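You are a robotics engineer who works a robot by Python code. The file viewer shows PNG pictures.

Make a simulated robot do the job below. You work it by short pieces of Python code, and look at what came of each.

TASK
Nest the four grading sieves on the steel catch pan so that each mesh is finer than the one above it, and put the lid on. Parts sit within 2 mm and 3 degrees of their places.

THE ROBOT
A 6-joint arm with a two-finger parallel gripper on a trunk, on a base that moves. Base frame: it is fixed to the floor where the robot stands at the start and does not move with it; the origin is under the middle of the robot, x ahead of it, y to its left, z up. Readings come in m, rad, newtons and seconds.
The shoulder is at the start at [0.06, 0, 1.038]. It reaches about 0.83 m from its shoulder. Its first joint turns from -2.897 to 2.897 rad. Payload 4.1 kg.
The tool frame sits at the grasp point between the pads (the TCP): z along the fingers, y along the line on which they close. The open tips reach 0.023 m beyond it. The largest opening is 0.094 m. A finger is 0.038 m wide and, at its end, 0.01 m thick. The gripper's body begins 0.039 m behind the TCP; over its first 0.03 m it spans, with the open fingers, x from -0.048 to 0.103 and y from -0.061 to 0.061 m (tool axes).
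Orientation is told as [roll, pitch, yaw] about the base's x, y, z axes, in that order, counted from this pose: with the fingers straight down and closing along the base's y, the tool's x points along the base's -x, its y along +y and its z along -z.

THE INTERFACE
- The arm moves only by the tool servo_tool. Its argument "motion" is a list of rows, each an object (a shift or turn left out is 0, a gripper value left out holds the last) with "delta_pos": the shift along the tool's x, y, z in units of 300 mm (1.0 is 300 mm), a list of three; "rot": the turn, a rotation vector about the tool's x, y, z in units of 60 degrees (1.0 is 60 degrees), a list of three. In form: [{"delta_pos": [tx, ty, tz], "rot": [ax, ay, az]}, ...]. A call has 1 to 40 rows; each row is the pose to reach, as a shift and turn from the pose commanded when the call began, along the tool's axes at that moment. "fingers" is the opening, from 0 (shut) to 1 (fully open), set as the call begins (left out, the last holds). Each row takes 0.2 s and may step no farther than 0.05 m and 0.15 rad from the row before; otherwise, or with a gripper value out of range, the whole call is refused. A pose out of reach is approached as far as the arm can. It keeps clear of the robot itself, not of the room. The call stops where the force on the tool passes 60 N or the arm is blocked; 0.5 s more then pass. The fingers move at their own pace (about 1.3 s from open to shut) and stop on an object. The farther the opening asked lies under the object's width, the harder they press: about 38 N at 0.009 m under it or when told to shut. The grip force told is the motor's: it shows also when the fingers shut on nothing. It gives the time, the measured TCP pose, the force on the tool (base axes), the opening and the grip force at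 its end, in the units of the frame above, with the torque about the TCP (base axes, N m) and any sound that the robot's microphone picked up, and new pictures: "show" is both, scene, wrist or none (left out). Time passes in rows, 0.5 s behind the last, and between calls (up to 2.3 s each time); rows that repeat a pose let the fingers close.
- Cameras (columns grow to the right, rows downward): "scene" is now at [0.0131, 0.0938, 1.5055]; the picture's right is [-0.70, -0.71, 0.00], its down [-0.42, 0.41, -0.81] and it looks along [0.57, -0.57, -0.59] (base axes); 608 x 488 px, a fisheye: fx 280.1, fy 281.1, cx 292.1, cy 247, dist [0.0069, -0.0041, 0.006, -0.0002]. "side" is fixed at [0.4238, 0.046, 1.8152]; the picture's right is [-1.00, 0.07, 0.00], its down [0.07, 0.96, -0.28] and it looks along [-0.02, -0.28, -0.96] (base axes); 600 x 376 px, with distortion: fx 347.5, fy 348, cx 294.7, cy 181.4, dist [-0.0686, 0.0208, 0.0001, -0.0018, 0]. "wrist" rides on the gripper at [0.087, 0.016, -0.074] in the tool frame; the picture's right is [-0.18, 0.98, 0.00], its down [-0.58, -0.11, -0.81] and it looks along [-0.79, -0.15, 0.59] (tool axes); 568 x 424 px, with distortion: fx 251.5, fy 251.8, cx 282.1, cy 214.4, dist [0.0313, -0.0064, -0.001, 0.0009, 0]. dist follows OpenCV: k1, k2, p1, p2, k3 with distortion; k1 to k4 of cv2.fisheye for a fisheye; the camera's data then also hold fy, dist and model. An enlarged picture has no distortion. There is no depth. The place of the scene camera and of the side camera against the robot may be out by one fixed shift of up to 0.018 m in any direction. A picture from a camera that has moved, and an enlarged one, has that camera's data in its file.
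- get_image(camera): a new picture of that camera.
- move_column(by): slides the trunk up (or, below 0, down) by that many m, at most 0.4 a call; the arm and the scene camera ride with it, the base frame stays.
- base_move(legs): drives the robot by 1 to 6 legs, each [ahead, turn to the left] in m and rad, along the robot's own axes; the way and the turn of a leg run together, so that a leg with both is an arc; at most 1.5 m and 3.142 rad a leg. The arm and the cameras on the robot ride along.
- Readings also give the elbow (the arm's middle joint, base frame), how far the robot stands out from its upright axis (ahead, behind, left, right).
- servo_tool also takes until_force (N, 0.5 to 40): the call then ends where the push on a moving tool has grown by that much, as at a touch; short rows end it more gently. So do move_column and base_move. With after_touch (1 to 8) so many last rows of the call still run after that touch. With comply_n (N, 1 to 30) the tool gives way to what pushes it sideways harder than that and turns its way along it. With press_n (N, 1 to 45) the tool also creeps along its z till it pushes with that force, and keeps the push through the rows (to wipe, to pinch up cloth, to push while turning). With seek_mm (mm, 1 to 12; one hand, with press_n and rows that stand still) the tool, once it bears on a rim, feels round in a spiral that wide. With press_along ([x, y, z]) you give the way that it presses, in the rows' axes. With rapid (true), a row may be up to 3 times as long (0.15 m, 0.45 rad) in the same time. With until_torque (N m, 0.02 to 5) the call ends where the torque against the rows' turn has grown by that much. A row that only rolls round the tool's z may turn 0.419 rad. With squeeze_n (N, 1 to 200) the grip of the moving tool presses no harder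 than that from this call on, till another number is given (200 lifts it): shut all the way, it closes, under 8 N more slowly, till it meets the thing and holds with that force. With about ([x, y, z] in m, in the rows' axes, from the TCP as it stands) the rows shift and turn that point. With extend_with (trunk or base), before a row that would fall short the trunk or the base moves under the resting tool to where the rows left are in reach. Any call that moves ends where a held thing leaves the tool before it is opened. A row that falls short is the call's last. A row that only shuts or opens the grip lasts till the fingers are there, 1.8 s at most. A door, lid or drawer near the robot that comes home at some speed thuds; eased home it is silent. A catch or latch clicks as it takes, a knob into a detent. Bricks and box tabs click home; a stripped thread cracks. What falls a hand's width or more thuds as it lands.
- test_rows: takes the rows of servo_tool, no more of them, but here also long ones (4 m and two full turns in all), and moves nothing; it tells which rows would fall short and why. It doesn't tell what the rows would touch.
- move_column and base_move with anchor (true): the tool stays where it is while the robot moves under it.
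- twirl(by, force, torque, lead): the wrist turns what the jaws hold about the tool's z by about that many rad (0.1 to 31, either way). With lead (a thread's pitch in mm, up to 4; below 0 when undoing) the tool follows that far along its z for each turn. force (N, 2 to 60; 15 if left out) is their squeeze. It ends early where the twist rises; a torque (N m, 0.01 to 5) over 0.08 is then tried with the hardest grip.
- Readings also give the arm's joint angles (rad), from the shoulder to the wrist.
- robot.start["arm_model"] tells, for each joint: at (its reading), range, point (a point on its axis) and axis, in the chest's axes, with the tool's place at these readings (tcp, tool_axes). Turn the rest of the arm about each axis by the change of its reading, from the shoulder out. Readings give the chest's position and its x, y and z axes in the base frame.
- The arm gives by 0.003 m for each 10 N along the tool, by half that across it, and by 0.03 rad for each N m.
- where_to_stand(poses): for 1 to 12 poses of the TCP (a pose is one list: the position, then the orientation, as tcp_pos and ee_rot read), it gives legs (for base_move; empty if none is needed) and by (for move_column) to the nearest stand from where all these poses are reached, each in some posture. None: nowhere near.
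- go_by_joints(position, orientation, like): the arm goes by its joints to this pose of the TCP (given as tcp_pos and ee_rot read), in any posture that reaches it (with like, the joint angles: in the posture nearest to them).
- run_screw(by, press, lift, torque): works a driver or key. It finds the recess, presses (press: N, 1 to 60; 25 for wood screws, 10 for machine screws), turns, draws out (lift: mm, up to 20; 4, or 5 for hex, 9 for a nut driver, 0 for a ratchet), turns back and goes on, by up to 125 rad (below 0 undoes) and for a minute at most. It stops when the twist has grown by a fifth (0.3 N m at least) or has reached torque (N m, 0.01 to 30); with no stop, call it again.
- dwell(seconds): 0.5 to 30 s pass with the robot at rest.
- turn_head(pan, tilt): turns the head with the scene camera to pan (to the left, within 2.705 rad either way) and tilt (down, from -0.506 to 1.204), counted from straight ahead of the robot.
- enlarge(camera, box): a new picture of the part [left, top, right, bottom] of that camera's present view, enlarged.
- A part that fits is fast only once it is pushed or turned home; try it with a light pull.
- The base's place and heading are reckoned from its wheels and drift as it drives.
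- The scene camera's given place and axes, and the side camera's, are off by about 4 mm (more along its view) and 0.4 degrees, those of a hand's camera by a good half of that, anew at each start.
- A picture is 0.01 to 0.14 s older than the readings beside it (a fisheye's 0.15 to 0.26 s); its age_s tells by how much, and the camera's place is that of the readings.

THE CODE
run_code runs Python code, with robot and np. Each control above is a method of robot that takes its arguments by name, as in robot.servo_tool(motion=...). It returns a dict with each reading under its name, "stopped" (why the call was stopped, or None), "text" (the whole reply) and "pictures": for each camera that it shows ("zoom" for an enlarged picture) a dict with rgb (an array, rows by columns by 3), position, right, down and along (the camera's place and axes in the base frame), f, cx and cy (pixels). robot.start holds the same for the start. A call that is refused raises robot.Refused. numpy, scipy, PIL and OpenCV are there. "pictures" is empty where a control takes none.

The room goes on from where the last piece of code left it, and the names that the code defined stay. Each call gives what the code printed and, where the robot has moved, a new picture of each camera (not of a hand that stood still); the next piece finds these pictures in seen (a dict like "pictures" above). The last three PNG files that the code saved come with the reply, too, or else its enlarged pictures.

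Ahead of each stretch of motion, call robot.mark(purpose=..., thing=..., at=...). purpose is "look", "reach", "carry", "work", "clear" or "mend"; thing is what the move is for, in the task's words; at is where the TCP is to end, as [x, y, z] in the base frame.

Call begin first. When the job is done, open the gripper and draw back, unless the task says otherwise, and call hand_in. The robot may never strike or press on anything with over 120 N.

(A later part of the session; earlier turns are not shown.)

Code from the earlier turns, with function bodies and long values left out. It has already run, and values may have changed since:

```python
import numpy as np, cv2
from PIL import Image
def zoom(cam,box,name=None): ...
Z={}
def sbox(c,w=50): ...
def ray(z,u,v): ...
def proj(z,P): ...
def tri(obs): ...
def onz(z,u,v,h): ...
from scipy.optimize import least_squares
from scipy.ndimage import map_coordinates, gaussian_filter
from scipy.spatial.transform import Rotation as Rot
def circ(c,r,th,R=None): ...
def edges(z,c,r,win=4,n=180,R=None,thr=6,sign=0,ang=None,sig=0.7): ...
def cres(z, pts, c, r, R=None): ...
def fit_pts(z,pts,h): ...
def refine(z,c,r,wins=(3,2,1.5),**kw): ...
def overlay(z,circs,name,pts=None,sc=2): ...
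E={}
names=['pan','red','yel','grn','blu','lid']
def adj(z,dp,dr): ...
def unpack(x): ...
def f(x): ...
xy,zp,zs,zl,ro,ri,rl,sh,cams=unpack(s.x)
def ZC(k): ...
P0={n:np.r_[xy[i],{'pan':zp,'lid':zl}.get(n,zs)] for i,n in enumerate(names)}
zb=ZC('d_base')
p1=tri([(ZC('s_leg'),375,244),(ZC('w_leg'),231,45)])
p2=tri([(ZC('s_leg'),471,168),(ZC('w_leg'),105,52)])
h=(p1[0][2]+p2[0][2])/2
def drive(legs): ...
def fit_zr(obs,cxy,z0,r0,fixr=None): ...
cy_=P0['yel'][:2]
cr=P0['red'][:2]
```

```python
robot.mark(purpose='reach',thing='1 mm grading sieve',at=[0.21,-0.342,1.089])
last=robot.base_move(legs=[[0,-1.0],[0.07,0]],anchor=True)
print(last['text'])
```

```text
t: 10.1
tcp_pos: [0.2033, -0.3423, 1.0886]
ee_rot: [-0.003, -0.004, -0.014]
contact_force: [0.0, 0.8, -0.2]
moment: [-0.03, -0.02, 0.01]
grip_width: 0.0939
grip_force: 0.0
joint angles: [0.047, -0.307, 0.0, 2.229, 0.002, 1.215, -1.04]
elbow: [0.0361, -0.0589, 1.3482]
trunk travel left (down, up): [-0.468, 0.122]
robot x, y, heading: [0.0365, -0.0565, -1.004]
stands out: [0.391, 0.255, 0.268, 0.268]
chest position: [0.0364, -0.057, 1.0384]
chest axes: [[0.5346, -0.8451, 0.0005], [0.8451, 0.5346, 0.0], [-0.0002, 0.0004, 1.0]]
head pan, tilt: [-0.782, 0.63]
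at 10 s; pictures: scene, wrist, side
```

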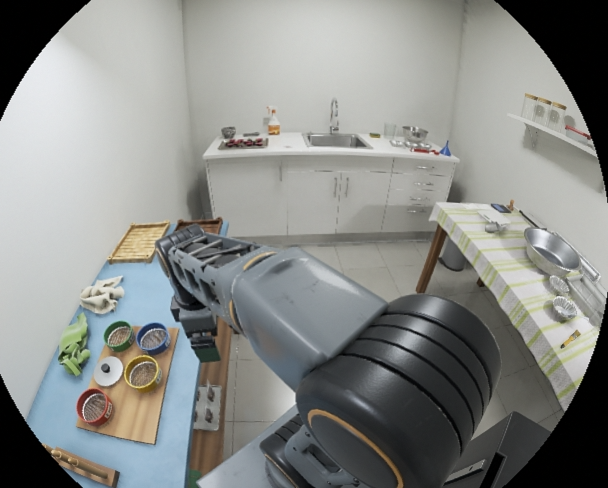

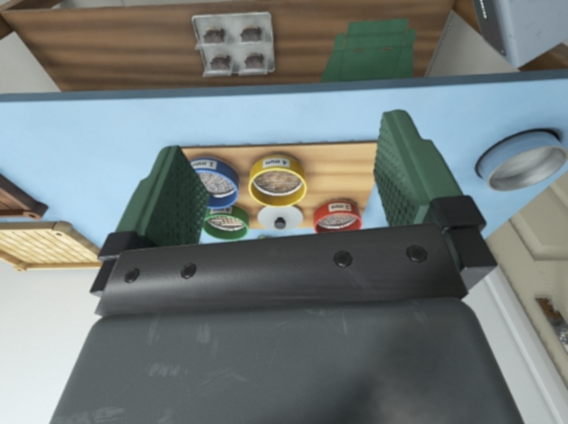

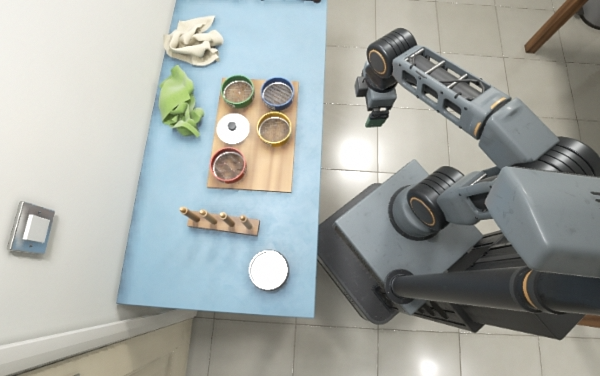

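```python
Z['w1_pan']=zoom('wrist',[465,115,568,205]);Z['w1_y']=zoom('wrist',[232,150,332,240]);Z['w1_r']=zoom('wrist',[290,180,385,250]);Z['w1_bg']=zoom('wrist',[175,150,275,245])
POSE={}
R0=np.diag([-1.,1,-1])
def Rof(e): return Rot.from_euler('xyz',e).as_matrix()@R0
def pose(r=None):
    r=r or last
    return np.array(r['tcp_pos']),Rof(r['ee_rot'])
for k in('w1_pan','w1_y','w1_r','w1_bg'): POSE[k]=pose()
from scipy.interpolate import BSpline
def path_rows(ctrl,Rend=None,vmax=0.04,start=None,rot_end=0.85,nmin=3):
    # smooth B-spline through control polygon, eased at both ends
    p0,Ra=start or pose()
    C=np.array([p0]+[np.array(c,float) for c in ctrl]);k=min(2,len(C)-1)
    kn=np.r_[np.zeros(k),np.linspace(0,1,len(C)-k+1),np.ones(k)]
    Q=BSpline(kn,C,k)(np.linspace(0,1,800));L=np.r_[0,np.cumsum(np.linalg.norm(np.diff(Q,axis=0),axis=1))]
    rv=np.zeros(3) if Rend is None else Rot.from_matrix(Ra.T@Rend).as_rotvec()
    for n in range(nmin,41):
        i=np.arange(n)+0.5;v=np.minimum(1,np.minimum(i/3.5,(n-i)/4.0));s=np.cumsum(v)/v.sum()
        fr=np.clip(s/rot_end,0,1)
        if np.diff(np.r_[0,s]).max()*L[-1]<=vmax and np.diff(np.r_[0,fr]).max()*np.linalg.norm(rv)<=0.13: break
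    pts=np.stack([np.interp(s*L[-1],L,Q[:,j]) for j in range(3)],1)
    rows=[{'delta_pos':[float(a) for a in Ra.T@(p-p0)/0.3],'rot':[float(a) for a in rv*q/(np.pi/3)]} for p,q in zip(pts,fr)]
    return rows,pts
def brief(r):
    print({k:r[k] for k in('t','stopped','tcp_pos','ee_rot','contact_force','moment','grip_width','grip_force')})
    extra=[l for l in r['text'].split('\n') if not l.startswith(('t:','tcp_pos','ee_rot','contact_force','moment','grip_','joint','elbow','trunk','robot x','stands','chest','head'))]
    if extra: print(extra)
def servo(rows,**kw):
    global last
    last=robot.servo_tool(motion=rows,**kw);brief(last);return last
YAW=np.radians(45);RG=Rof([0,0,YAW]);U=RG[:,1].copy()
RGR=0.0485
g=P0['blu']+U*RGR;pre=g+[0,0,0.05]
rows,pts=path_rows([pre+[0,0,0.09],pre],RG)
print(pre,len(rows));print(robot.test_rows(motion=rows)['text'])
robot.mark(purpose='reach',thing='1 mm grading sieve',at=[float(a) for a in g+[0,0,0.003]])
servo(rows,fingers=0.33)
```

```text
[ 0.398  -0.482   0.9129] 12
every row is in reach
{'t': 13.0, 'stopped': None, 'tcp_pos': [0.3963, -0.4831, 0.912], 'ee_rot': [-0.003, 0.005, 0.788], 'contact_force': [0.0, 0.3, 0.1], 'moment': [0.04, -0.03, 0.03], 'grip_width': 0.0306, 'grip_force': 0.0}
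at 13 s; pictures: scene, wrist, side, 024_zoom.png, 025_zoom.png, 026_zoom.png
```

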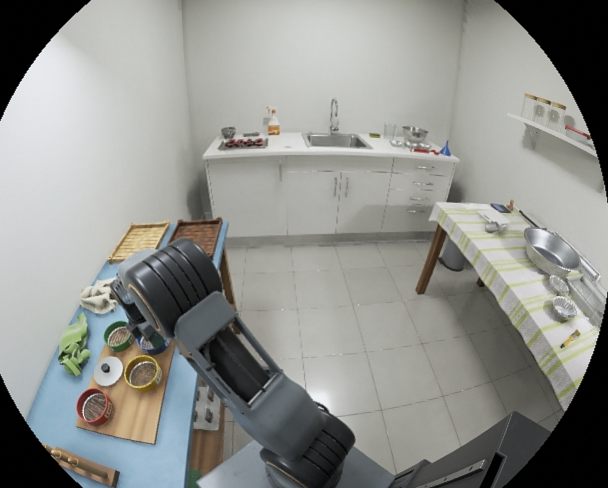

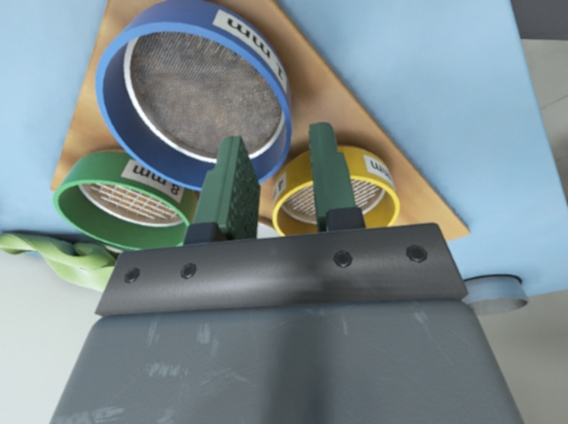

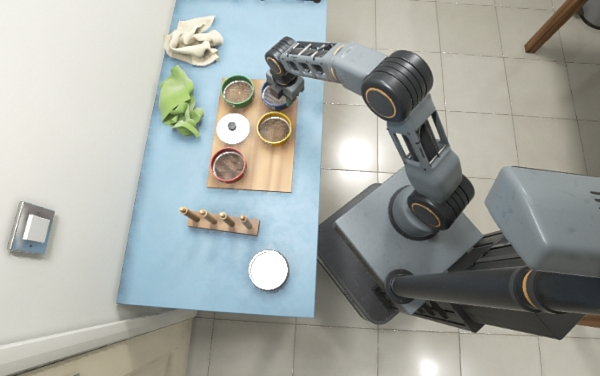

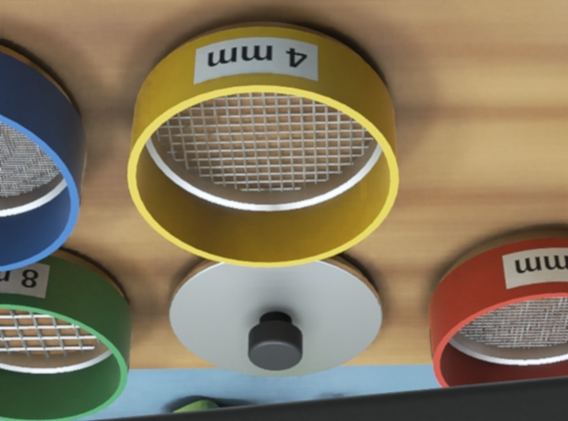

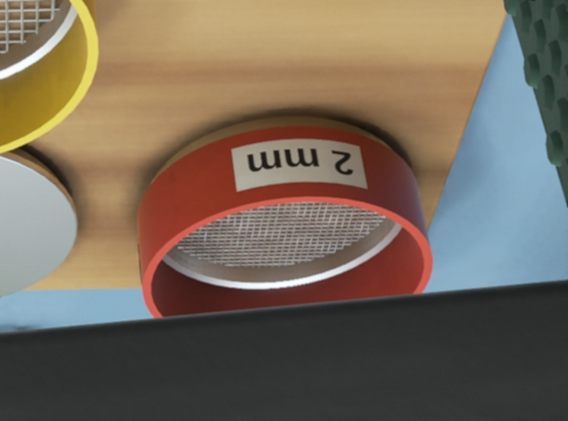

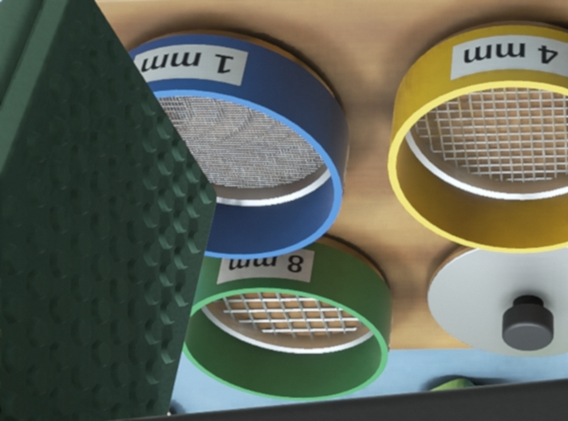

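```python
def wz(k,box):
    Z[k]=zoom('wrist',box);POSE[k]=pose();return Z[k]
wz('w2_b',[85,0,305,215]);wz('w2_g',[45,145,200,260]);wz('w2_y',[265,135,410,245]);wz('w2_pan',[450,260,540,325])
def sieve_circs(c,R=None):
    n=np.array([0,0,1.]) if R is None else R[:,2]
    return [(c,ro,R),(c,ri,R),(c-n*0.027,ri,R)]
overlay(Z['w2_b'],sieve_circs(P0['blu']),'a.png')
im=np.concatenate([overlay(Z['w2_g'],sieve_circs(P0['grn']),None,sc=1),overlay(Z['w2_y'],sieve_circs(P0['yel']),None,sc=1)],1);Image.fromarray(im).save('b.png')
overlay(Z['w2_pan'],[(P0['pan'],ro)],'c.png',sc=1)
p,R=pose();z=Z['w2_b'];print(R.T@(z['position']-p),R.T@z['right'],R.T@z['down'],R.T@z['along'],z['f'])
p,R=POSE['w1_y'];z=Z['w1_y'];print(R.T@(z['position']-p),R.T@z['right'],R.T@z['down'],R.T@z['along'])
p,R=pose(robot.start);z=Z['w_y'];print(R.T@(z['position']-p),R.T@z['right'],R.T@z['down'],R.T@z['along'])
```

```text
[ 0.0867  0.0175 -0.0718] [-0.184   0.983  -0.0016] [-0.5791 -0.1097 -0.8079] [-0.7942 -0.1479  0.5894] 503.6
[ 0.0886  0.0163 -0.0726] [-0.1828  0.9832  0.0003] [-0.5813 -0.1079 -0.8066] [-0.7929 -0.1476  0.5911]
[ 0.0881  0.0164 -0.0726] [-0.184   0.9829  0.0003] [-0.5828 -0.1088 -0.8053] [-0.7915 -0.1484  0.5929]
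at 13 s; pictures: a.png, b.png, c.png
```

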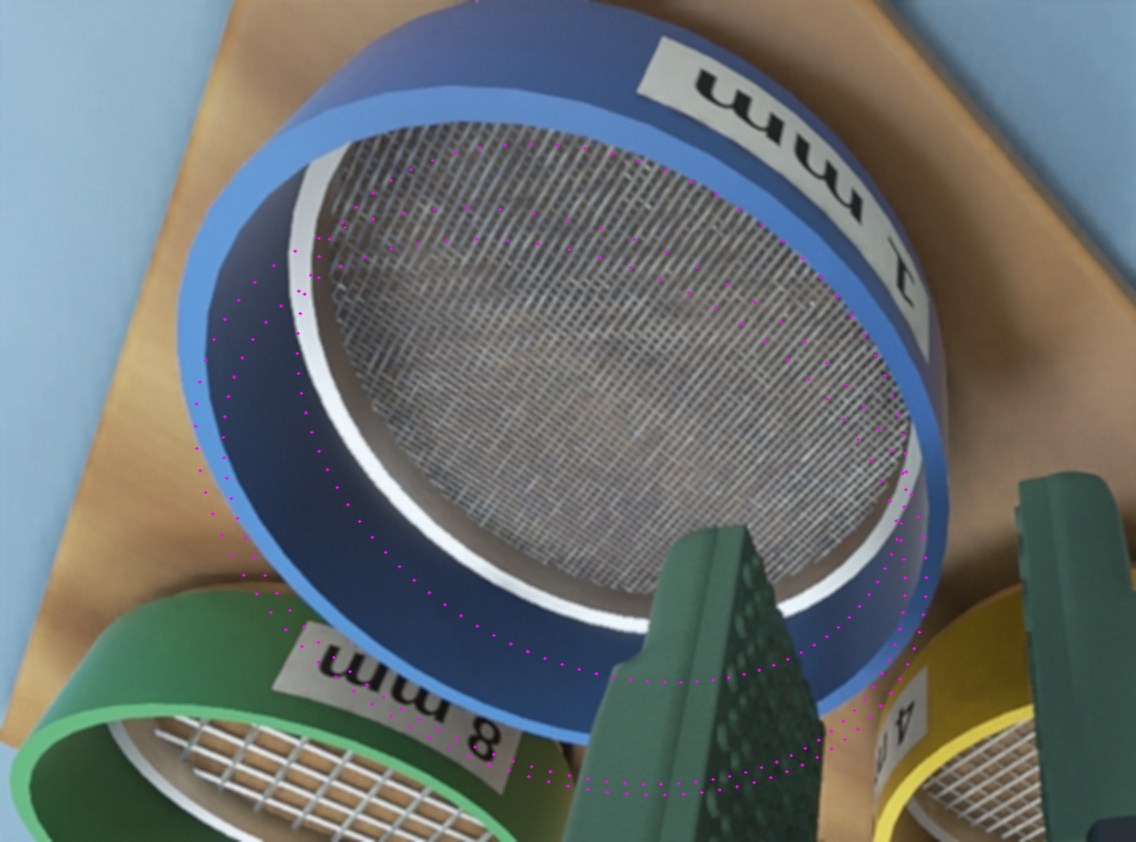

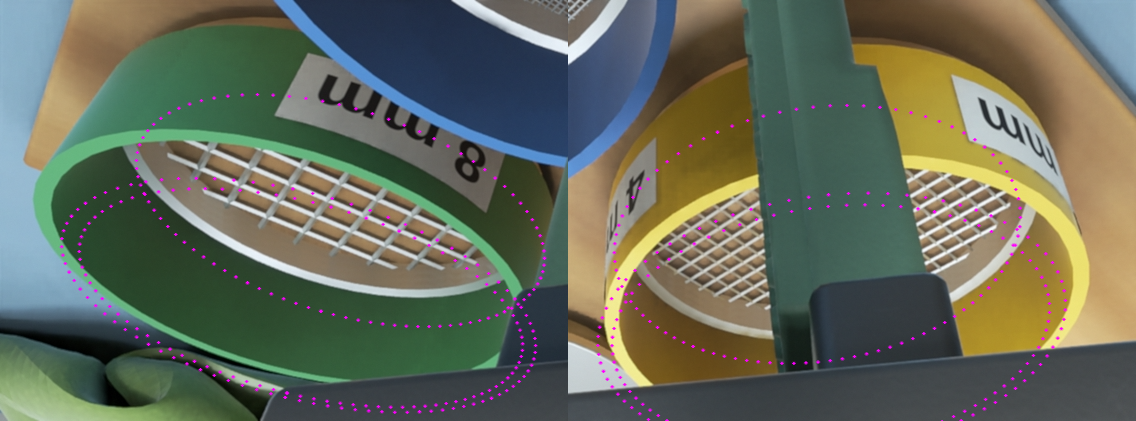

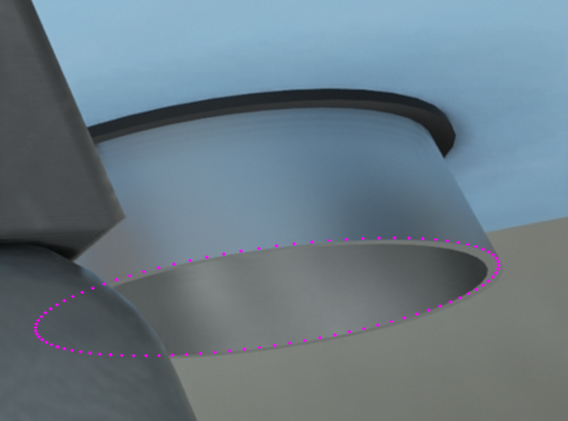

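```python
init2={('pan','w1_pan'):None,('yel','w1_y'):[(128,177),(399,177),(264,85),(264,268)],
('red','w1_r'):[(142,290),(432,265),(300,196)],
('blu','w1_bg'):[(343,194),(183,89),(247,259),(287,121)],
('grn','w1_bg'):[(183,339),(389,349),(277,288),(287,400)],
('lid','w1_y'):[(170,314),(382,317),(277,376),(212,265)],
('blu','w2_b'):[(89,160),(240,43),(474,255),(280,370),(150,305),(400,122),(440,335)],
('grn','w2_g'):[(34,200),(160,129),(523,320),(200,350),(400,198),(100,295)],
('yel','w2_y'):[(38,305),(521,270),(350,156),(150,183),(70,380),(480,345)],
('pan','w2_pan'):[(499,266),(380,239),(200,356),(150,272),(400,324)]}
E2={}
for (o,k),p in init2.items():
    h={'pan':zp,'lid':zl}.get(o,zs)
    if p is None:
        Image.fromarray(Z[k]['rgb']).save('c.png');continue
    c,r=fit_pts(Z[k],p,h)
    c,r,pts,sd=refine(Z[k],c,r)
    E2[o,k,'o']=pts
    s=f'{o} {k} {c} r={r:.4f} n={len(pts)} sd={sd:.2f}'
    if o!='lid':
        c2,r2,pts2,sd2=refine(Z[k],c,r*ri/ro,wins=(2,1.5))
        E2[o,k,'i']=pts2
        s+=f' | in {c2} r={r2:.4f} n={len(pts2)} sd={sd2:.2f}'
    print(s)
```

```text
yel w1_y [ 0.4415 -0.3992  0.8629] r=0.0511 n=180 sd=0.22 | in [ 0.4415 -0.3992  0.8629] r=0.0478 n=177 sd=0.26
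red w1_r [ 0.5839 -0.2977  0.8629] r=0.0511 n=105 sd=0.26 | in [ 0.5842 -0.2976  0.8629] r=0.0480 n=91 sd=0.32
blu w1_bg [ 0.4222 -0.5196  0.8629] r=0.0511 n=107 sd=0.17 | in [ 0.4222 -0.5194  0.8629] r=0.0476 n=104 sd=0.27
grn w1_bg [ 0.5434 -0.5369  0.8629] r=0.0491 n=111 sd=0.30 | in [ 0.5445 -0.5385  0.8629] r=0.0476 n=155 sd=0.25
lid w1_y [ 0.5678 -0.4208  0.8356] r=0.0507 n=150 sd=0.32
blu w2_b [ 0.4205 -0.5199  0.8629] r=0.0506 n=153 sd=0.31 | in [ 0.4204 -0.5198  0.8629] r=0.0474 n=143 sd=0.31
grn w2_g [ 0.5432 -0.5395  0.8629] r=0.0487 n=88 sd=0.36 | in [ 0.5432 -0.5398  0.8629] r=0.0452 n=61 sd=0.40
yel w2_y [ 0.44   -0.3995  0.8629] r=0.0510 n=85 sd=0.43 | in [ 0.4399 -0.3995  0.8629] r=0.0478 n=88 sd=0.45
pan w2_pan [0.4915 0.016  0.8506] r=0.0529 n=86 sd=0.26 | in [0.4915 0.0161 0.8506] r=0.0498 n=79 sd=0.24
at 13 s; pictures: c.png
```

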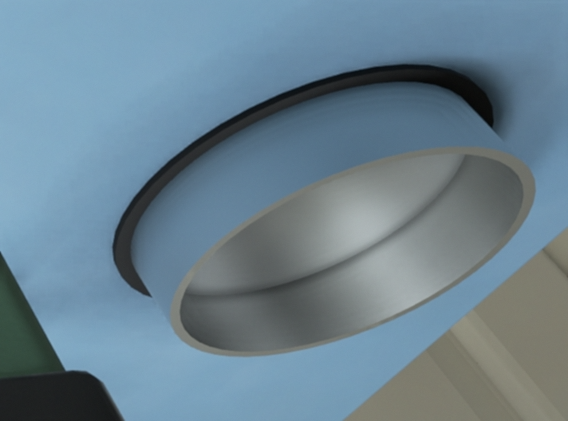

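```python
c,r=fit_pts(Z['w1_pan'],[(170,315),(535,190),(470,147),(240,356)],zp)
c,r,pts,sd=refine(Z['w1_pan'],c,r);E2['pan','w1_pan','o']=pts;print(c,r,len(pts),sd)
c,r,pts,sd=refine(Z['w1_pan'],c,r*ri/ro,wins=(2,1.5));E2['pan','w1_pan','i']=pts
CT=np.array([0.087,0.016,-0.074])
p_,R_=pose(robot.start);z=Z['w_y'];RC=R_.T@np.stack([z['right'],z['down'],z['along']],1);u_,_,v_=np.linalg.svd(RC);RC=u_@v_
def camR(z): return np.stack([z['right'],z['down'],z['along']],1)
def tool_from_cam(z):
    Rt=camR(z)@RC.T;return z['position']-Rt@CT,Rt
def wadj(z,m,v=np.zeros(6)):
    Rt=camR(z)@RC.T
    return adj(z,Rt@m[:3]+v[:3],Rt@m[3:]+v[3:])
EA={k:v for k,v in E.items() if k[1][0] in 'ds'};EA.update(E2)
for k in [('grn','w1_bg','o'),('grn','w2_g','i'),('grn','w2_g','o')]: EA.pop(k)
def bundle(EA,objs,x0objs,verbose=True):
    views=sorted({k[1].split('_')[0] for k in EA});no=len(objs)
    def un(x): return x[:3*no].reshape(no,3),x[3*no:3*no+3],x[3*no+3:3*no+9],x[3*no+9:].reshape(-1,6)
    def f(x):
        P,rr,m,V=un(x);out=[]
        for (o,k,w),pts in EA.items():
            v=V[views.index(k.split('_')[0])]
            z=wadj(Z[k],m,v) if k[0]=='w' else adj(Z[k],v[:3],v[3:])
            out.append(cres(z,pts[::2],P[objs.index(o)],rr[2] if o.startswith('lid') else rr[0] if w=='o' else rr[1])/0.8)
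        for v,n in zip(V,views): out.append(v/(np.r_[[.0006]*3,[.0012]*3] if n[0]=='w' else np.r_[[.02]*3,.008,.008,.03]))
        out.append(m/np.r_[[.002]*3,[.004]*3])
        zz=[P[objs.index(o),2] for o in('red','yel','grn','blu')];out.append((np.array(zz)-np.mean(zz))/0.0001)
        return np.concatenate(out)
    s=least_squares(f,np.r_[np.ravel(x0objs),.051,.048,.051,np.zeros(6+6*len(views))],x_scale=1e-3)
    sd=np.sqrt(np.diag(np.linalg.inv(s.jac.T@s.jac)));P,rr,m,V=un(s.x);Ps,rs,ms,Vs=un(sd)
    if verbose:
        for o,p,q in zip(objs,P,Ps): print(o,p,'+-',q)
        print('radii',rr,rs,'\nmount',m,ms,'cost',s.cost)
        for n,v in zip(views,V): print(n,v)
    return dict(zip(objs,P)),rr,m,dict(zip(views,V))
P,rr,M,VW=bundle(EA,names,[P0[n]+[-.008,-.004,0] for n in names])
for k in('w_y','w1_y','w2_b'):
    p,R=tool_from_cam(Z[k]);print(k,p,Rot.from_matrix(R@R0.T).as_euler('xyz'))
```

```text
[0.4913 0.0097 0.8506] 0.05145315614064141 180 0.3488708105962082
pan [0.4871 0.0057 0.8507] +- [0.0013 0.0014 0.0022]
red [ 0.5815 -0.2995  0.8627] +- [0.0012 0.0012 0.0022]
yel [ 0.44   -0.4012  0.8626] +- [0.0011 0.0012 0.0022]
grn [ 0.544  -0.5411  0.8625] +- [0.0015 0.0016 0.0022]
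blu [ 0.4213 -0.522   0.8625] +- [0.0014 0.0015 0.0022]
lid [ 0.5663 -0.4229  0.8353] +- [0.0013 0.0013 0.0022]
radii [0.0511 0.0479 0.0506] [0.0002 0.0002 0.0002] 
mount [ 0.0015 -0.0007 -0.0002  0.0045  0.0014 -0.0006] [0.0014 0.0014 0.002  0.0009 0.0009 0.0033] cost 88.20644568318411
d [-0.009   0.0021 -0.0112 -0.0013 -0.0051 -0.0191]
s [-0.0079  0.0091 -0.0108 -0.0021 -0.0003 -0.0174]
w1 [-0.0001  0.0001 -0.0003  0.     -0.0007 -0.0006]
w2 [ 0.0001 -0.0002  0.0003 -0.0009  0.0002  0.0007]
w_y [ 0.2086 -0.3412  1.0871] [ 0.    -0.    -0.001]
w1_y [ 0.2019 -0.3419  1.0874] [-0.0033 -0.0061 -0.0128]
w2_b [ 0.3956 -0.4815  0.9102] [-0.002   0.0004  0.788 ]
at 13 s; pictures: none, as the robot has not moved
```

```python
ro,ri,rl=rr
def cur(k):
    p,R=tool_from_cam(Z[k]);p2,R2=POSE[k]
    return p,Rot.from_matrix([R,R2]).mean().as_matrix()
g=P['blu']+U*RGR+[0,0,0.004]
rows,pts=path_rows([g+[0,0,0.035],g],RG,vmax=0.02,start=cur('w2_b'))
robot.mark(purpose='reach',thing='1 mm grading sieve',at=[float(a) for a in g])
print(g,len(rows))
servo(rows)
if last['stopped'] is None and np.linalg.norm(last['contact_force'])<3:
    servo([{}],fingers=0)
```

```text
[ 0.387  -0.4877  0.8665] 4
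{'t': 14.2, 'stopped': None, 'tcp_pos': [0.3883, -0.488, 0.868], 'ee_rot': [0.004, -0.004, 0.779], 'contact_force': [0.3, -0.1, -0.1], 'moment': [-0.01, 0.02, -0.01], 'grip_width': 0.0306, 'grip_force': 0.1}
{'t': 15.1, 'stopped': None, 'tcp_pos': [0.3884, -0.4881, 0.868], 'ee_rot': [0.004, -0.004, 0.779], 'contact_force': [0.1, -0.3, -0.5], 'moment': [-0.01, -0.02, 0.01], 'grip_width': 0.006, 'grip_force': 38.6}
['mean force: [0.33, -0.03, 0.11]']
at 15 s; pictures: scene, wrist, side
```

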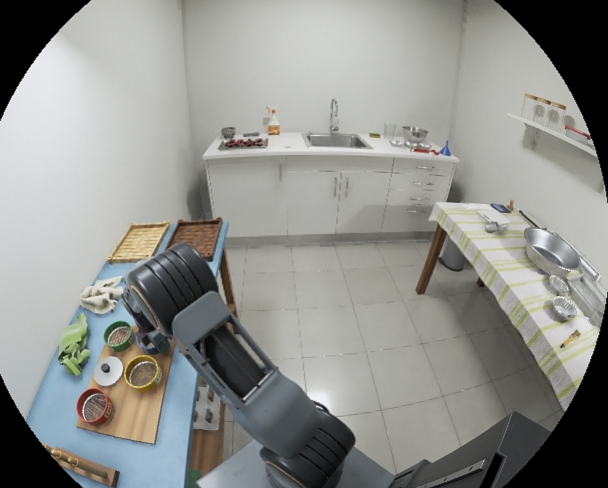

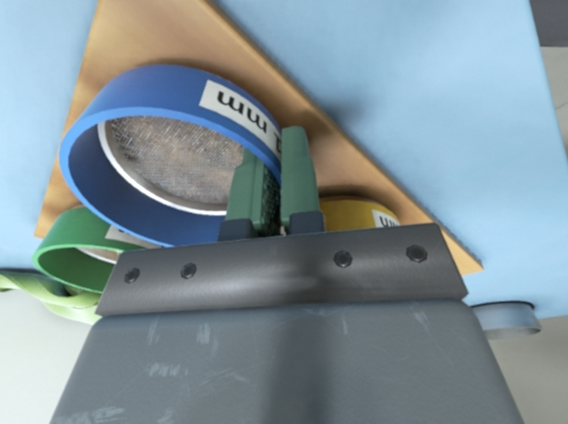

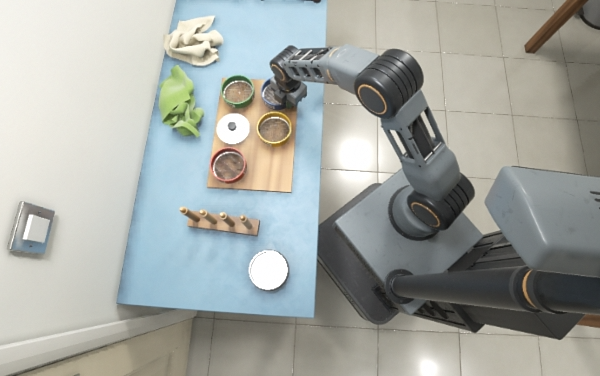

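```python
wz('w3_h',[50,50,300,260])
def tiltR(a): return Rot.from_rotvec([a[0],a[1],0]).as_matrix()
def arcs(z,c,r):
    d=z['position'][:2]-c[:2];a=np.arctan2(d[1],d[0]);h=np.arccos(min(1,r/np.linalg.norm(d)));return a,h
LEDGE=0.027;WALL=0.030
def fit_sieve(z,c,t=(0,0),wins=(10,6,3,2,1.5),free=False,level=False):
    x=np.r_[c,t,LEDGE,WALL]
    def model(x):
        R=tiltR(x[3:5]);n=R[:,2];c=x[:3]
        return [(c,ro,R),(c,ri,R),(c-n*x[5],ri,R),(c-n*x[6],ro,R)]
    for w in wins:
        m=model(x);a,h=arcs(z,x[:3],ro)
        Ps=[edges(z,m[0][0],ro,w,R=m[0][2]),edges(z,m[1][0],ri,w,R=m[0][2],sign=1,ang=(a+0.9,a+2*np.pi-0.9)),
            edges(z,m[2][0],ri,w,R=m[0][2],sign=-1,ang=(a+1.3,a+2*np.pi-1.3),n=100,thr=25),edges(z,m[3][0],ro,w,R=m[0][2],ang=(a-h*.9,a+h*.9),n=70)]
        if w<=3: Ps[1]=np.r_[Ps[1],edges(z,m[1][0],ri,w,R=m[0][2],ang=(a-.9,a+.9),n=50)]
        def f(x):
            return np.concatenate([cres(z,p,*mm) for p,mm in zip(Ps,model(x))])
        idx=[0,1,2]+([] if level else [3,4])+([5,6] if free and w<=3 else [])
        def ff(y):
            xx=x.copy();xx[idx]=y;return f(xx)
        s=least_squares(ff,x[idx],loss='cauchy',f_scale=max(0.4,w/5),x_scale=1e-3);x[idx]=s.x
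    res=[cres(z,p,*mm) for p,mm in zip(Ps,model(x))]
    good=[p[np.abs(r)<1] for p,r in zip(Ps,res)]
    print('sieve',x[:3],'tilt deg',np.degrees(x[3:5]).round(2),x[5:],[(len(g),len(p)) for g,p in zip(good,Ps)])
    return x,model(x),good
z=wadj(Z['w3_h'],M)
x,m,good=fit_sieve(z,P['blu'],free=True)
overlay(z,m,'a.png',np.concatenate(good))
p,R=cur('w3_h');print(p,'in tool',R.T@(x[:3]-p),R.T@tiltR(x[3:5])[:,2])
p,R=tool_from_cam(Z['w3_h']);print(p,Rot.from_matrix(R@R0.T).as_euler('xyz'))
```

```text
sieve [ 0.423  -0.5226  0.8616] tilt deg [-1.87  0.07] [0.028  0.0312] [(52, 65), (59, 72), (47, 50), (13, 17)]
[ 0.3875 -0.4894  0.8671] in tool [-0.0019 -0.0487  0.0053] [-0.0287  0.0251 -0.9993]
[ 0.3875 -0.4894  0.8671] [ 0.0017 -0.0057  0.7807]
at 15 s; pictures: a.png
```

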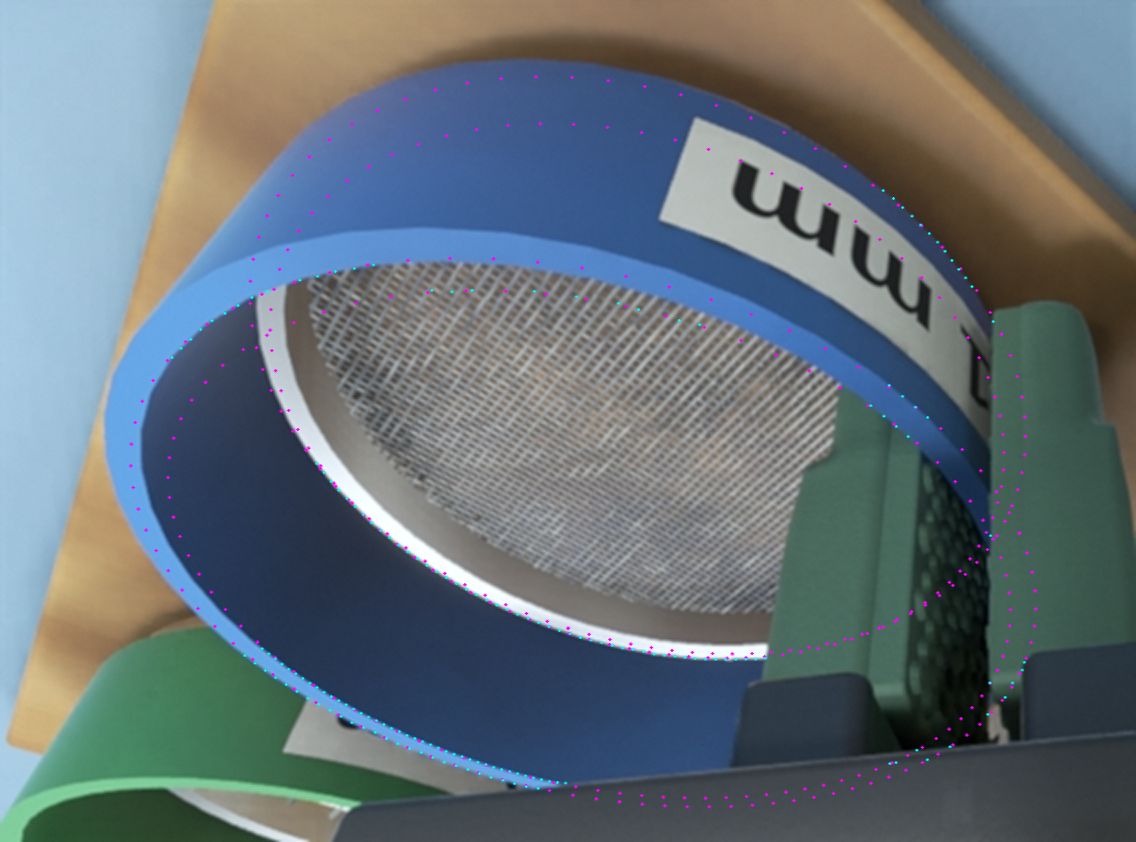

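```python
def gradmag(z,sig):
    img=z['rgb'].astype(float)
    gx=np.stack([gaussian_filter(img[...,i],sig,order=(0,1)) for i in range(3)],-1);gy=np.stack([gaussian_filter(img[...,i],sig,order=(1,0)) for i in range(3)],-1)
    return gx,gy
def coarse(z,c,circs,span=0.012,step=0.0005,sig=2,zspan=(0,)):
    gx,gy=gradmag(z,sig);H,W=gx.shape[:2];best=(-1,None)
    A=np.concatenate([circ([0,0,dz],r,th) for dz,r,th in circs]);B=np.concatenate([circ([0,0,dz],r,th+1e-3) for dz,r,th in circs])
    for dz in zspan:
      for dx in np.arange(-span,span+1e-9,step):
        for dy in np.arange(-span,span+1e-9,step):
            cc=c+[dx,dy,dz];p=proj(z,A+cc);t=proj(z,B+cc)-p;t/=np.linalg.norm(t,axis=1)[:,None]
            ok=(p[:,0]>0)&(p[:,0]<W-1)&(p[:,1]>0)&(p[:,1]<H-1);q=np.round(p[ok]).astype(int)
            g=np.linalg.norm(gx[q[:,1],q[:,0]]*t[ok,1:2]-gy[q[:,1],q[:,0]]*t[ok,0:1],axis=1)
            sc=np.minimum(g,10).sum()
            if sc>best[0]: best=(sc,cc)
    return best[1]
def find_sieve(z,c,zspan=(0,),**kw):
    a,h=arcs(z,c,ro);full=np.linspace(0,2*np.pi,90)
    c=coarse(z,c,[(0,ro,full),(0,ri,full),(-WALL,ro,np.linspace(a-h,a+h,40))],zspan=zspan)
    return fit_sieve(z,c,wins=(5,3,2,1.5),**kw)
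x,m,good=find_sieve(wadj(Z['w2_b'],M),P['blu'],free=True)
z=wadj(Z['w3_h'],M)
x,m,good=find_sieve(z,P['blu'],free=True)
overlay(z,m,'a.png',np.concatenate(good))
p,R=tool_from_cam(Z['w3_h']);print(p,'in tool',R.T@(x[:3]-p),R.T@tiltR(x[3:5])[:,2])
```

```text
sieve [ 0.4212 -0.5218  0.8622] tilt deg [0.01 0.03] [0.0277 0.03  ] [(153, 155), (169, 173), (85, 85), (47, 47)]
sieve [ 0.4216 -0.5252  0.8624] tilt deg [-0.03  0.07] [0.0278 0.0301] [(111, 114), (142, 145), (61, 61), (60, 60)]
[ 0.3875 -0.4894  0.8671] in tool [ 0.001  -0.0494  0.0045] [-0.0069  0.0012 -1.    ]
at 15 s; pictures: a.png
```

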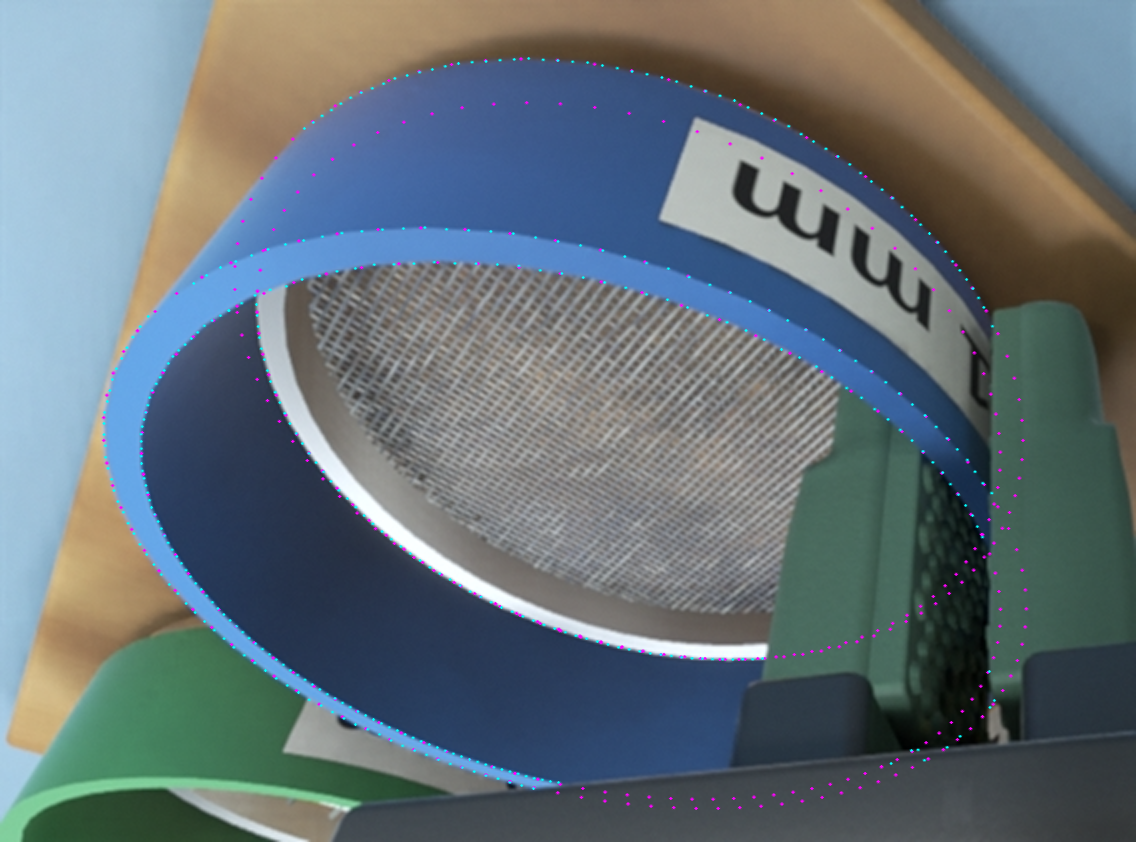

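```python
LEDGE=0.0278
def ZB(k):
    v=VW[k[0]];return adj(Z[k],v[:3],v[3:])
pegs=np.array([tri([(ZB('d_rack'),*a),(ZB('s_rack'),*b)])[0] for a,b in [((57,121),(215,52)),((179,136),(246,108)),((301,153),(281,170)),((423,169),(318,237))]])
print(pegs)
def peg_clear(pts,off=None,below=0.045):
    pts=np.array([a+(b-a)*t for a,b in zip(pts[:-1],pts[1:]) for t in np.linspace(0,1,6)])
    out=[]
    if off is not None:
        c=pts+off;d=np.linalg.norm(c[:,None,:2]-pegs[None,:,:2],axis=2)-0.052-0.01;dz=(pts[:,2]-below)[:,None]-pegs[None,:,2]
        out.append(np.hypot(np.maximum(d,0),np.maximum(dz,0)).min())
    best=1
    for q in pegs:
        for zz in np.linspace(0.84,q[2],15):
            l=(np.r_[q[:2],zz]-pts)@RG
            for lo,hi in (([-.055,-.07,-.2],[.115,.07,-.039]),([-.02,-.04,-.04],[.02,.04,.023])):
                best=min(best,(np.linalg.norm(np.maximum(0,np.maximum(np.array(lo)-l,l-np.array(hi))),axis=1)-0.01).min())
    return np.round(out+[best],3)
p,R=cur('w3_h');held=R.T@(x[:3]-p)
tgt=P['pan']+[0,0,WALL]-RG@held;hov=tgt+[0,0,0.026]
rows,pts=path_rows([p+[0,0,0.07],p+[0,0.02,0.125],[0.385,-0.12,0.99],[hov[0]-0.035,hov[1]-0.01,0.98],hov+[0,0,0.04],hov],RG,start=(p,R))
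print(tgt,len(rows),peg_clear(pts,RG@held));print(pts);print(robot.test_rows(motion=rows)['text'])
if peg_clear(pts,RG@held).min()>0.025:
    robot.mark(purpose='look',thing='steel catch pan',at=[float(a) for a in p])
    robot.turn_head(pan=0.5,tilt=1.0)
    robot.mark(purpose='carry',thing='1 mm grading sieve',at=[float(a) for a in tgt])
    servo(rows)
```

```text
[[ 0.6787 -0.1514  0.9785]
 [ 0.6289 -0.14    0.9796]
 [ 0.5796 -0.1286  0.9796]
 [ 0.5306 -0.1172  0.9801]]
[0.4528 0.0414 0.8852] 22 [0.038 0.058]
[[ 0.3875 -0.4893  0.8725]
 [ 0.3875 -0.4891  0.8887]
 [ 0.3875 -0.4878  0.9157]
 [ 0.3875 -0.4826  0.9532]
 [ 0.3874 -0.4583  0.9786]
 [ 0.3871 -0.4212  0.9859]
 [ 0.3869 -0.3835  0.9892]
 [ 0.3866 -0.3457  0.9907]
 [ 0.3863 -0.3078  0.9911]
 [ 0.3862 -0.2699  0.9909]
 [ 0.3864 -0.232   0.9905]
 [ 0.3872 -0.1942  0.99  ]
 [ 0.3888 -0.1563  0.9893]
 [ 0.3913 -0.1186  0.9883]
 [ 0.3952 -0.0809  0.9869]
 [ 0.4016 -0.0437  0.985 ]
 [ 0.4108 -0.0071  0.9814]
 [ 0.4249  0.0269  0.9734]
 [ 0.4453  0.0392  0.9527]
 [ 0.4517  0.041   0.9301]
 [ 0.4528  0.0414  0.9159]
 [ 0.4528  0.0414  0.9112]]
every row is in reach
{'t': 21.7, 'stopped': None, 'tcp_pos': [0.452, 0.0432, 0.9109], 'ee_rot': [0.0, 0.0, 0.786], 'contact_force': [0.2, 0.3, -1.3], 'moment': [0.04, 0.01, 0.01], 'grip_width': 0.0058, 'grip_force': 38.3}
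at 22 s; pictures: scene, wrist, side
```

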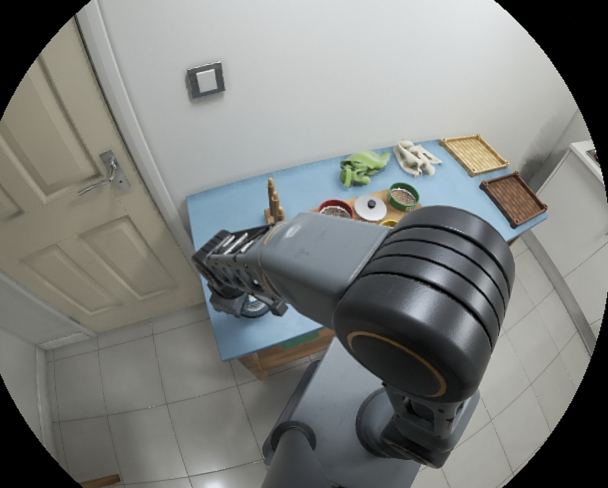

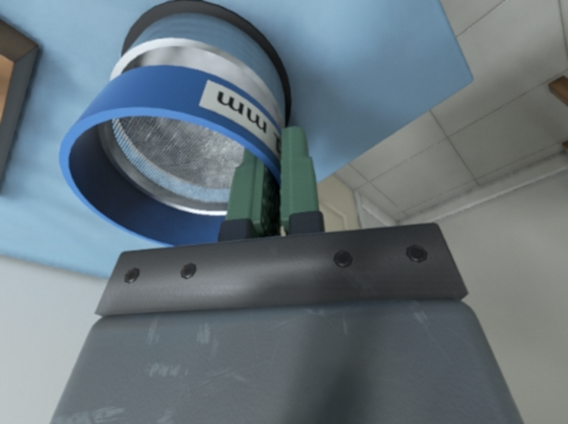

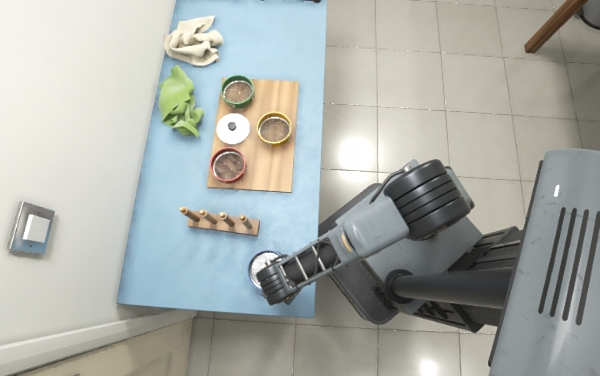

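```python
wz('w4_h',[50,50,300,260]);wz('w4_p',[95,0,305,150])
p,R=tool_from_cam(Z['w4_h'])
z=wadj(Z['w4_h'],M);x,m,good=fit_sieve(z,p+R@held,wins=(5,3,2,1.5))
print(p,'in tool',R.T@(x[:3]-p),R.T@tiltR(x[3:5])[:,2])
overlay(z,m,'a.png',np.concatenate(good))
z=wadj(Z['w4_p'],M)
overlay(z,[(P['pan'],ro),(P['pan'],ri)],'b.png')
Z['d4_pan']=zoom('side',[230,235,310,305],'c.png')
```

```text
sieve [0.4867 0.006  0.9057] tilt deg [-0.19  0.24] [0.0278 0.03  ] [(109, 110), (141, 144), (27, 27), (59, 62)]
[0.4521 0.0416 0.9104] in tool [ 0.0009 -0.0496  0.0047] [-0.0069 -0.     -1.    ]
at 22 s; pictures: a.png, b.png, c.png
```

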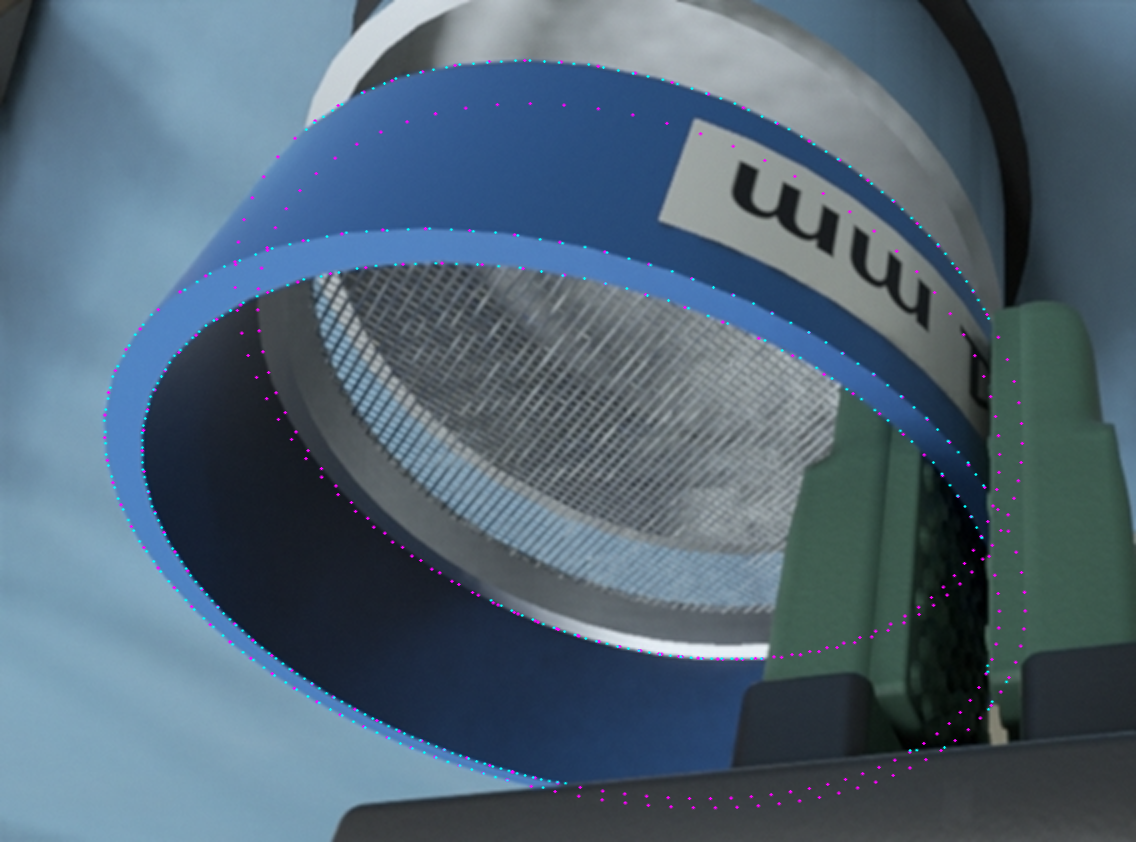

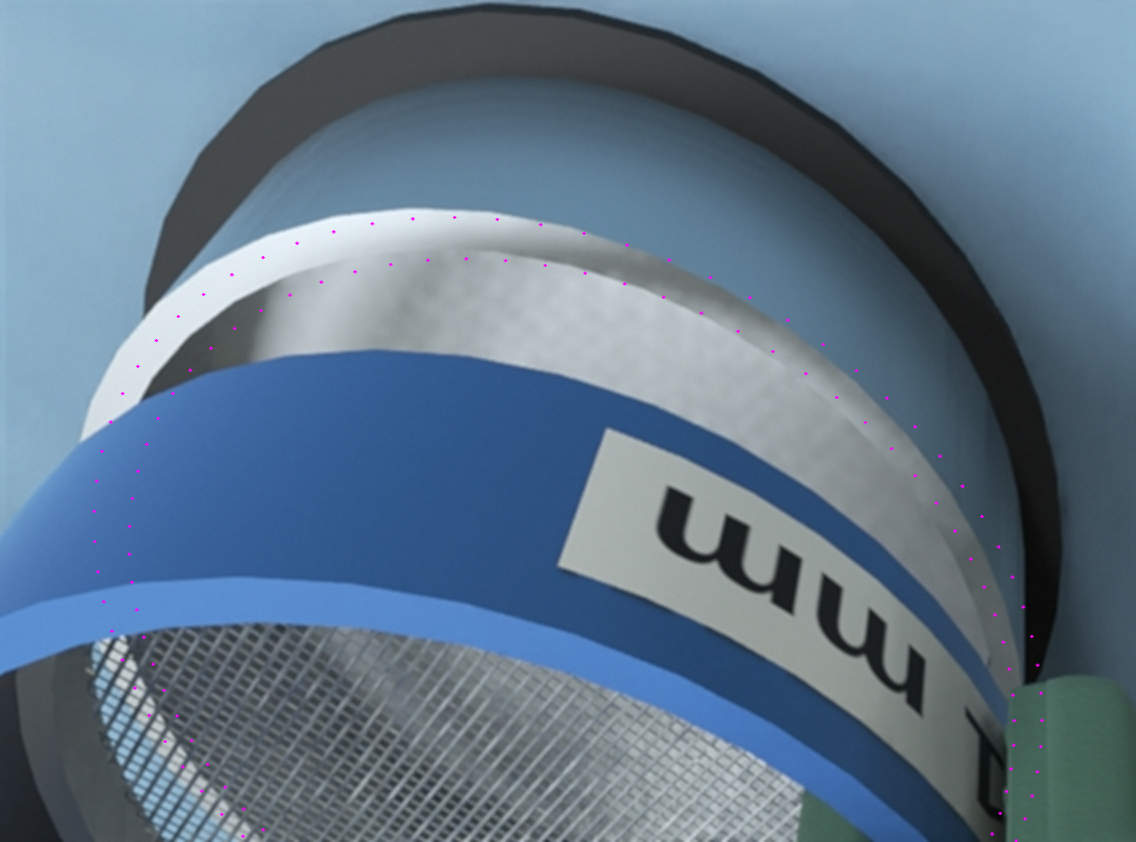

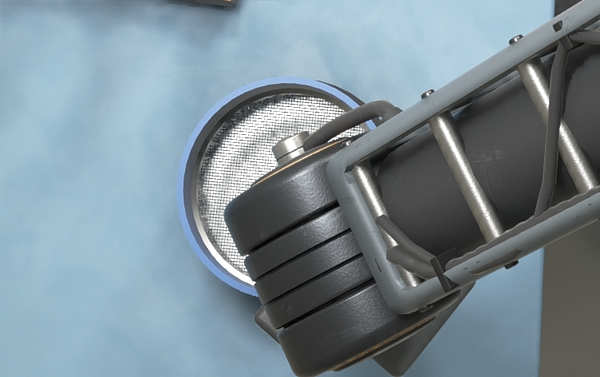

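```python
def fit_rim(z,c,wins=(10,6,3,2,1.5),freez=True,half=None,inner=True,thr=4):
    c=np.array(c,float)
    for w in wins:
        a,h=arcs(z,c,ro);h=half or h+0.15
        po=edges(z,c,ro,w,ang=(a-h,a+h),n=120,thr=thr);pi=edges(z,c,ri,w,ang=(a-h,a+h),n=120,thr=thr) if inner else np.zeros((0,2))
        n=3 if freez and w<=3 else 2
        def f(y):
            cc=c.copy();cc[:n]=y;return np.r_[cres(z,po,cc,ro),cres(z,pi,cc,ri)]
        s=least_squares(f,c[:n],loss='cauchy',f_scale=max(.5,w/5),x_scale=1e-3);c[:n]=s.x
    go=po[np.abs(cres(z,po,c,ro))<1.3];gi=pi[np.abs(cres(z,pi,c,ri))<1.3]
    print('rim',c,len(go),len(po),len(gi),len(pi));return c,go,gi
z=wadj(Z['w4_p'],M)
c1,go,gi=fit_rim(z,P['pan']-U*0.0015,freez=False)
c2,go,gi=fit_rim(z,c1)
overlay(z,[(c2,ro),(c2,ri)],'a.png',np.r_[go,gi])
overlay(wadj(Z['w4_h'],M),[(c2,ro),(c2,ri)],'b.png')
cs,_,_=fit_rim(ZB('d4_pan'),x[:3],wins=(3,2,1.5),freez=False,half=np.pi)
cp,_,_=fit_rim(ZB('d_pan'),P['pan'],wins=(3,2,1.5),freez=False,half=np.pi)
print('pan - sieve: wrist',c1-x[:3],c2-x[:3],'side',cp-cs)
```

```text
rim [0.4877 0.0037 0.8507] 105 105 95 96
rim [0.4879 0.0037 0.8502] 105 105 98 99
rim [0.4858 0.008  0.9057] 84 88 78 81
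rim [0.4871 0.0057 0.8507] 120 120 78 80
pan - sieve: wrist [ 0.001  -0.0024 -0.055 ] [ 0.0012 -0.0024 -0.0555] side [ 0.0013 -0.0023 -0.055 ]
at 22 s; pictures: a.png, b.png
```

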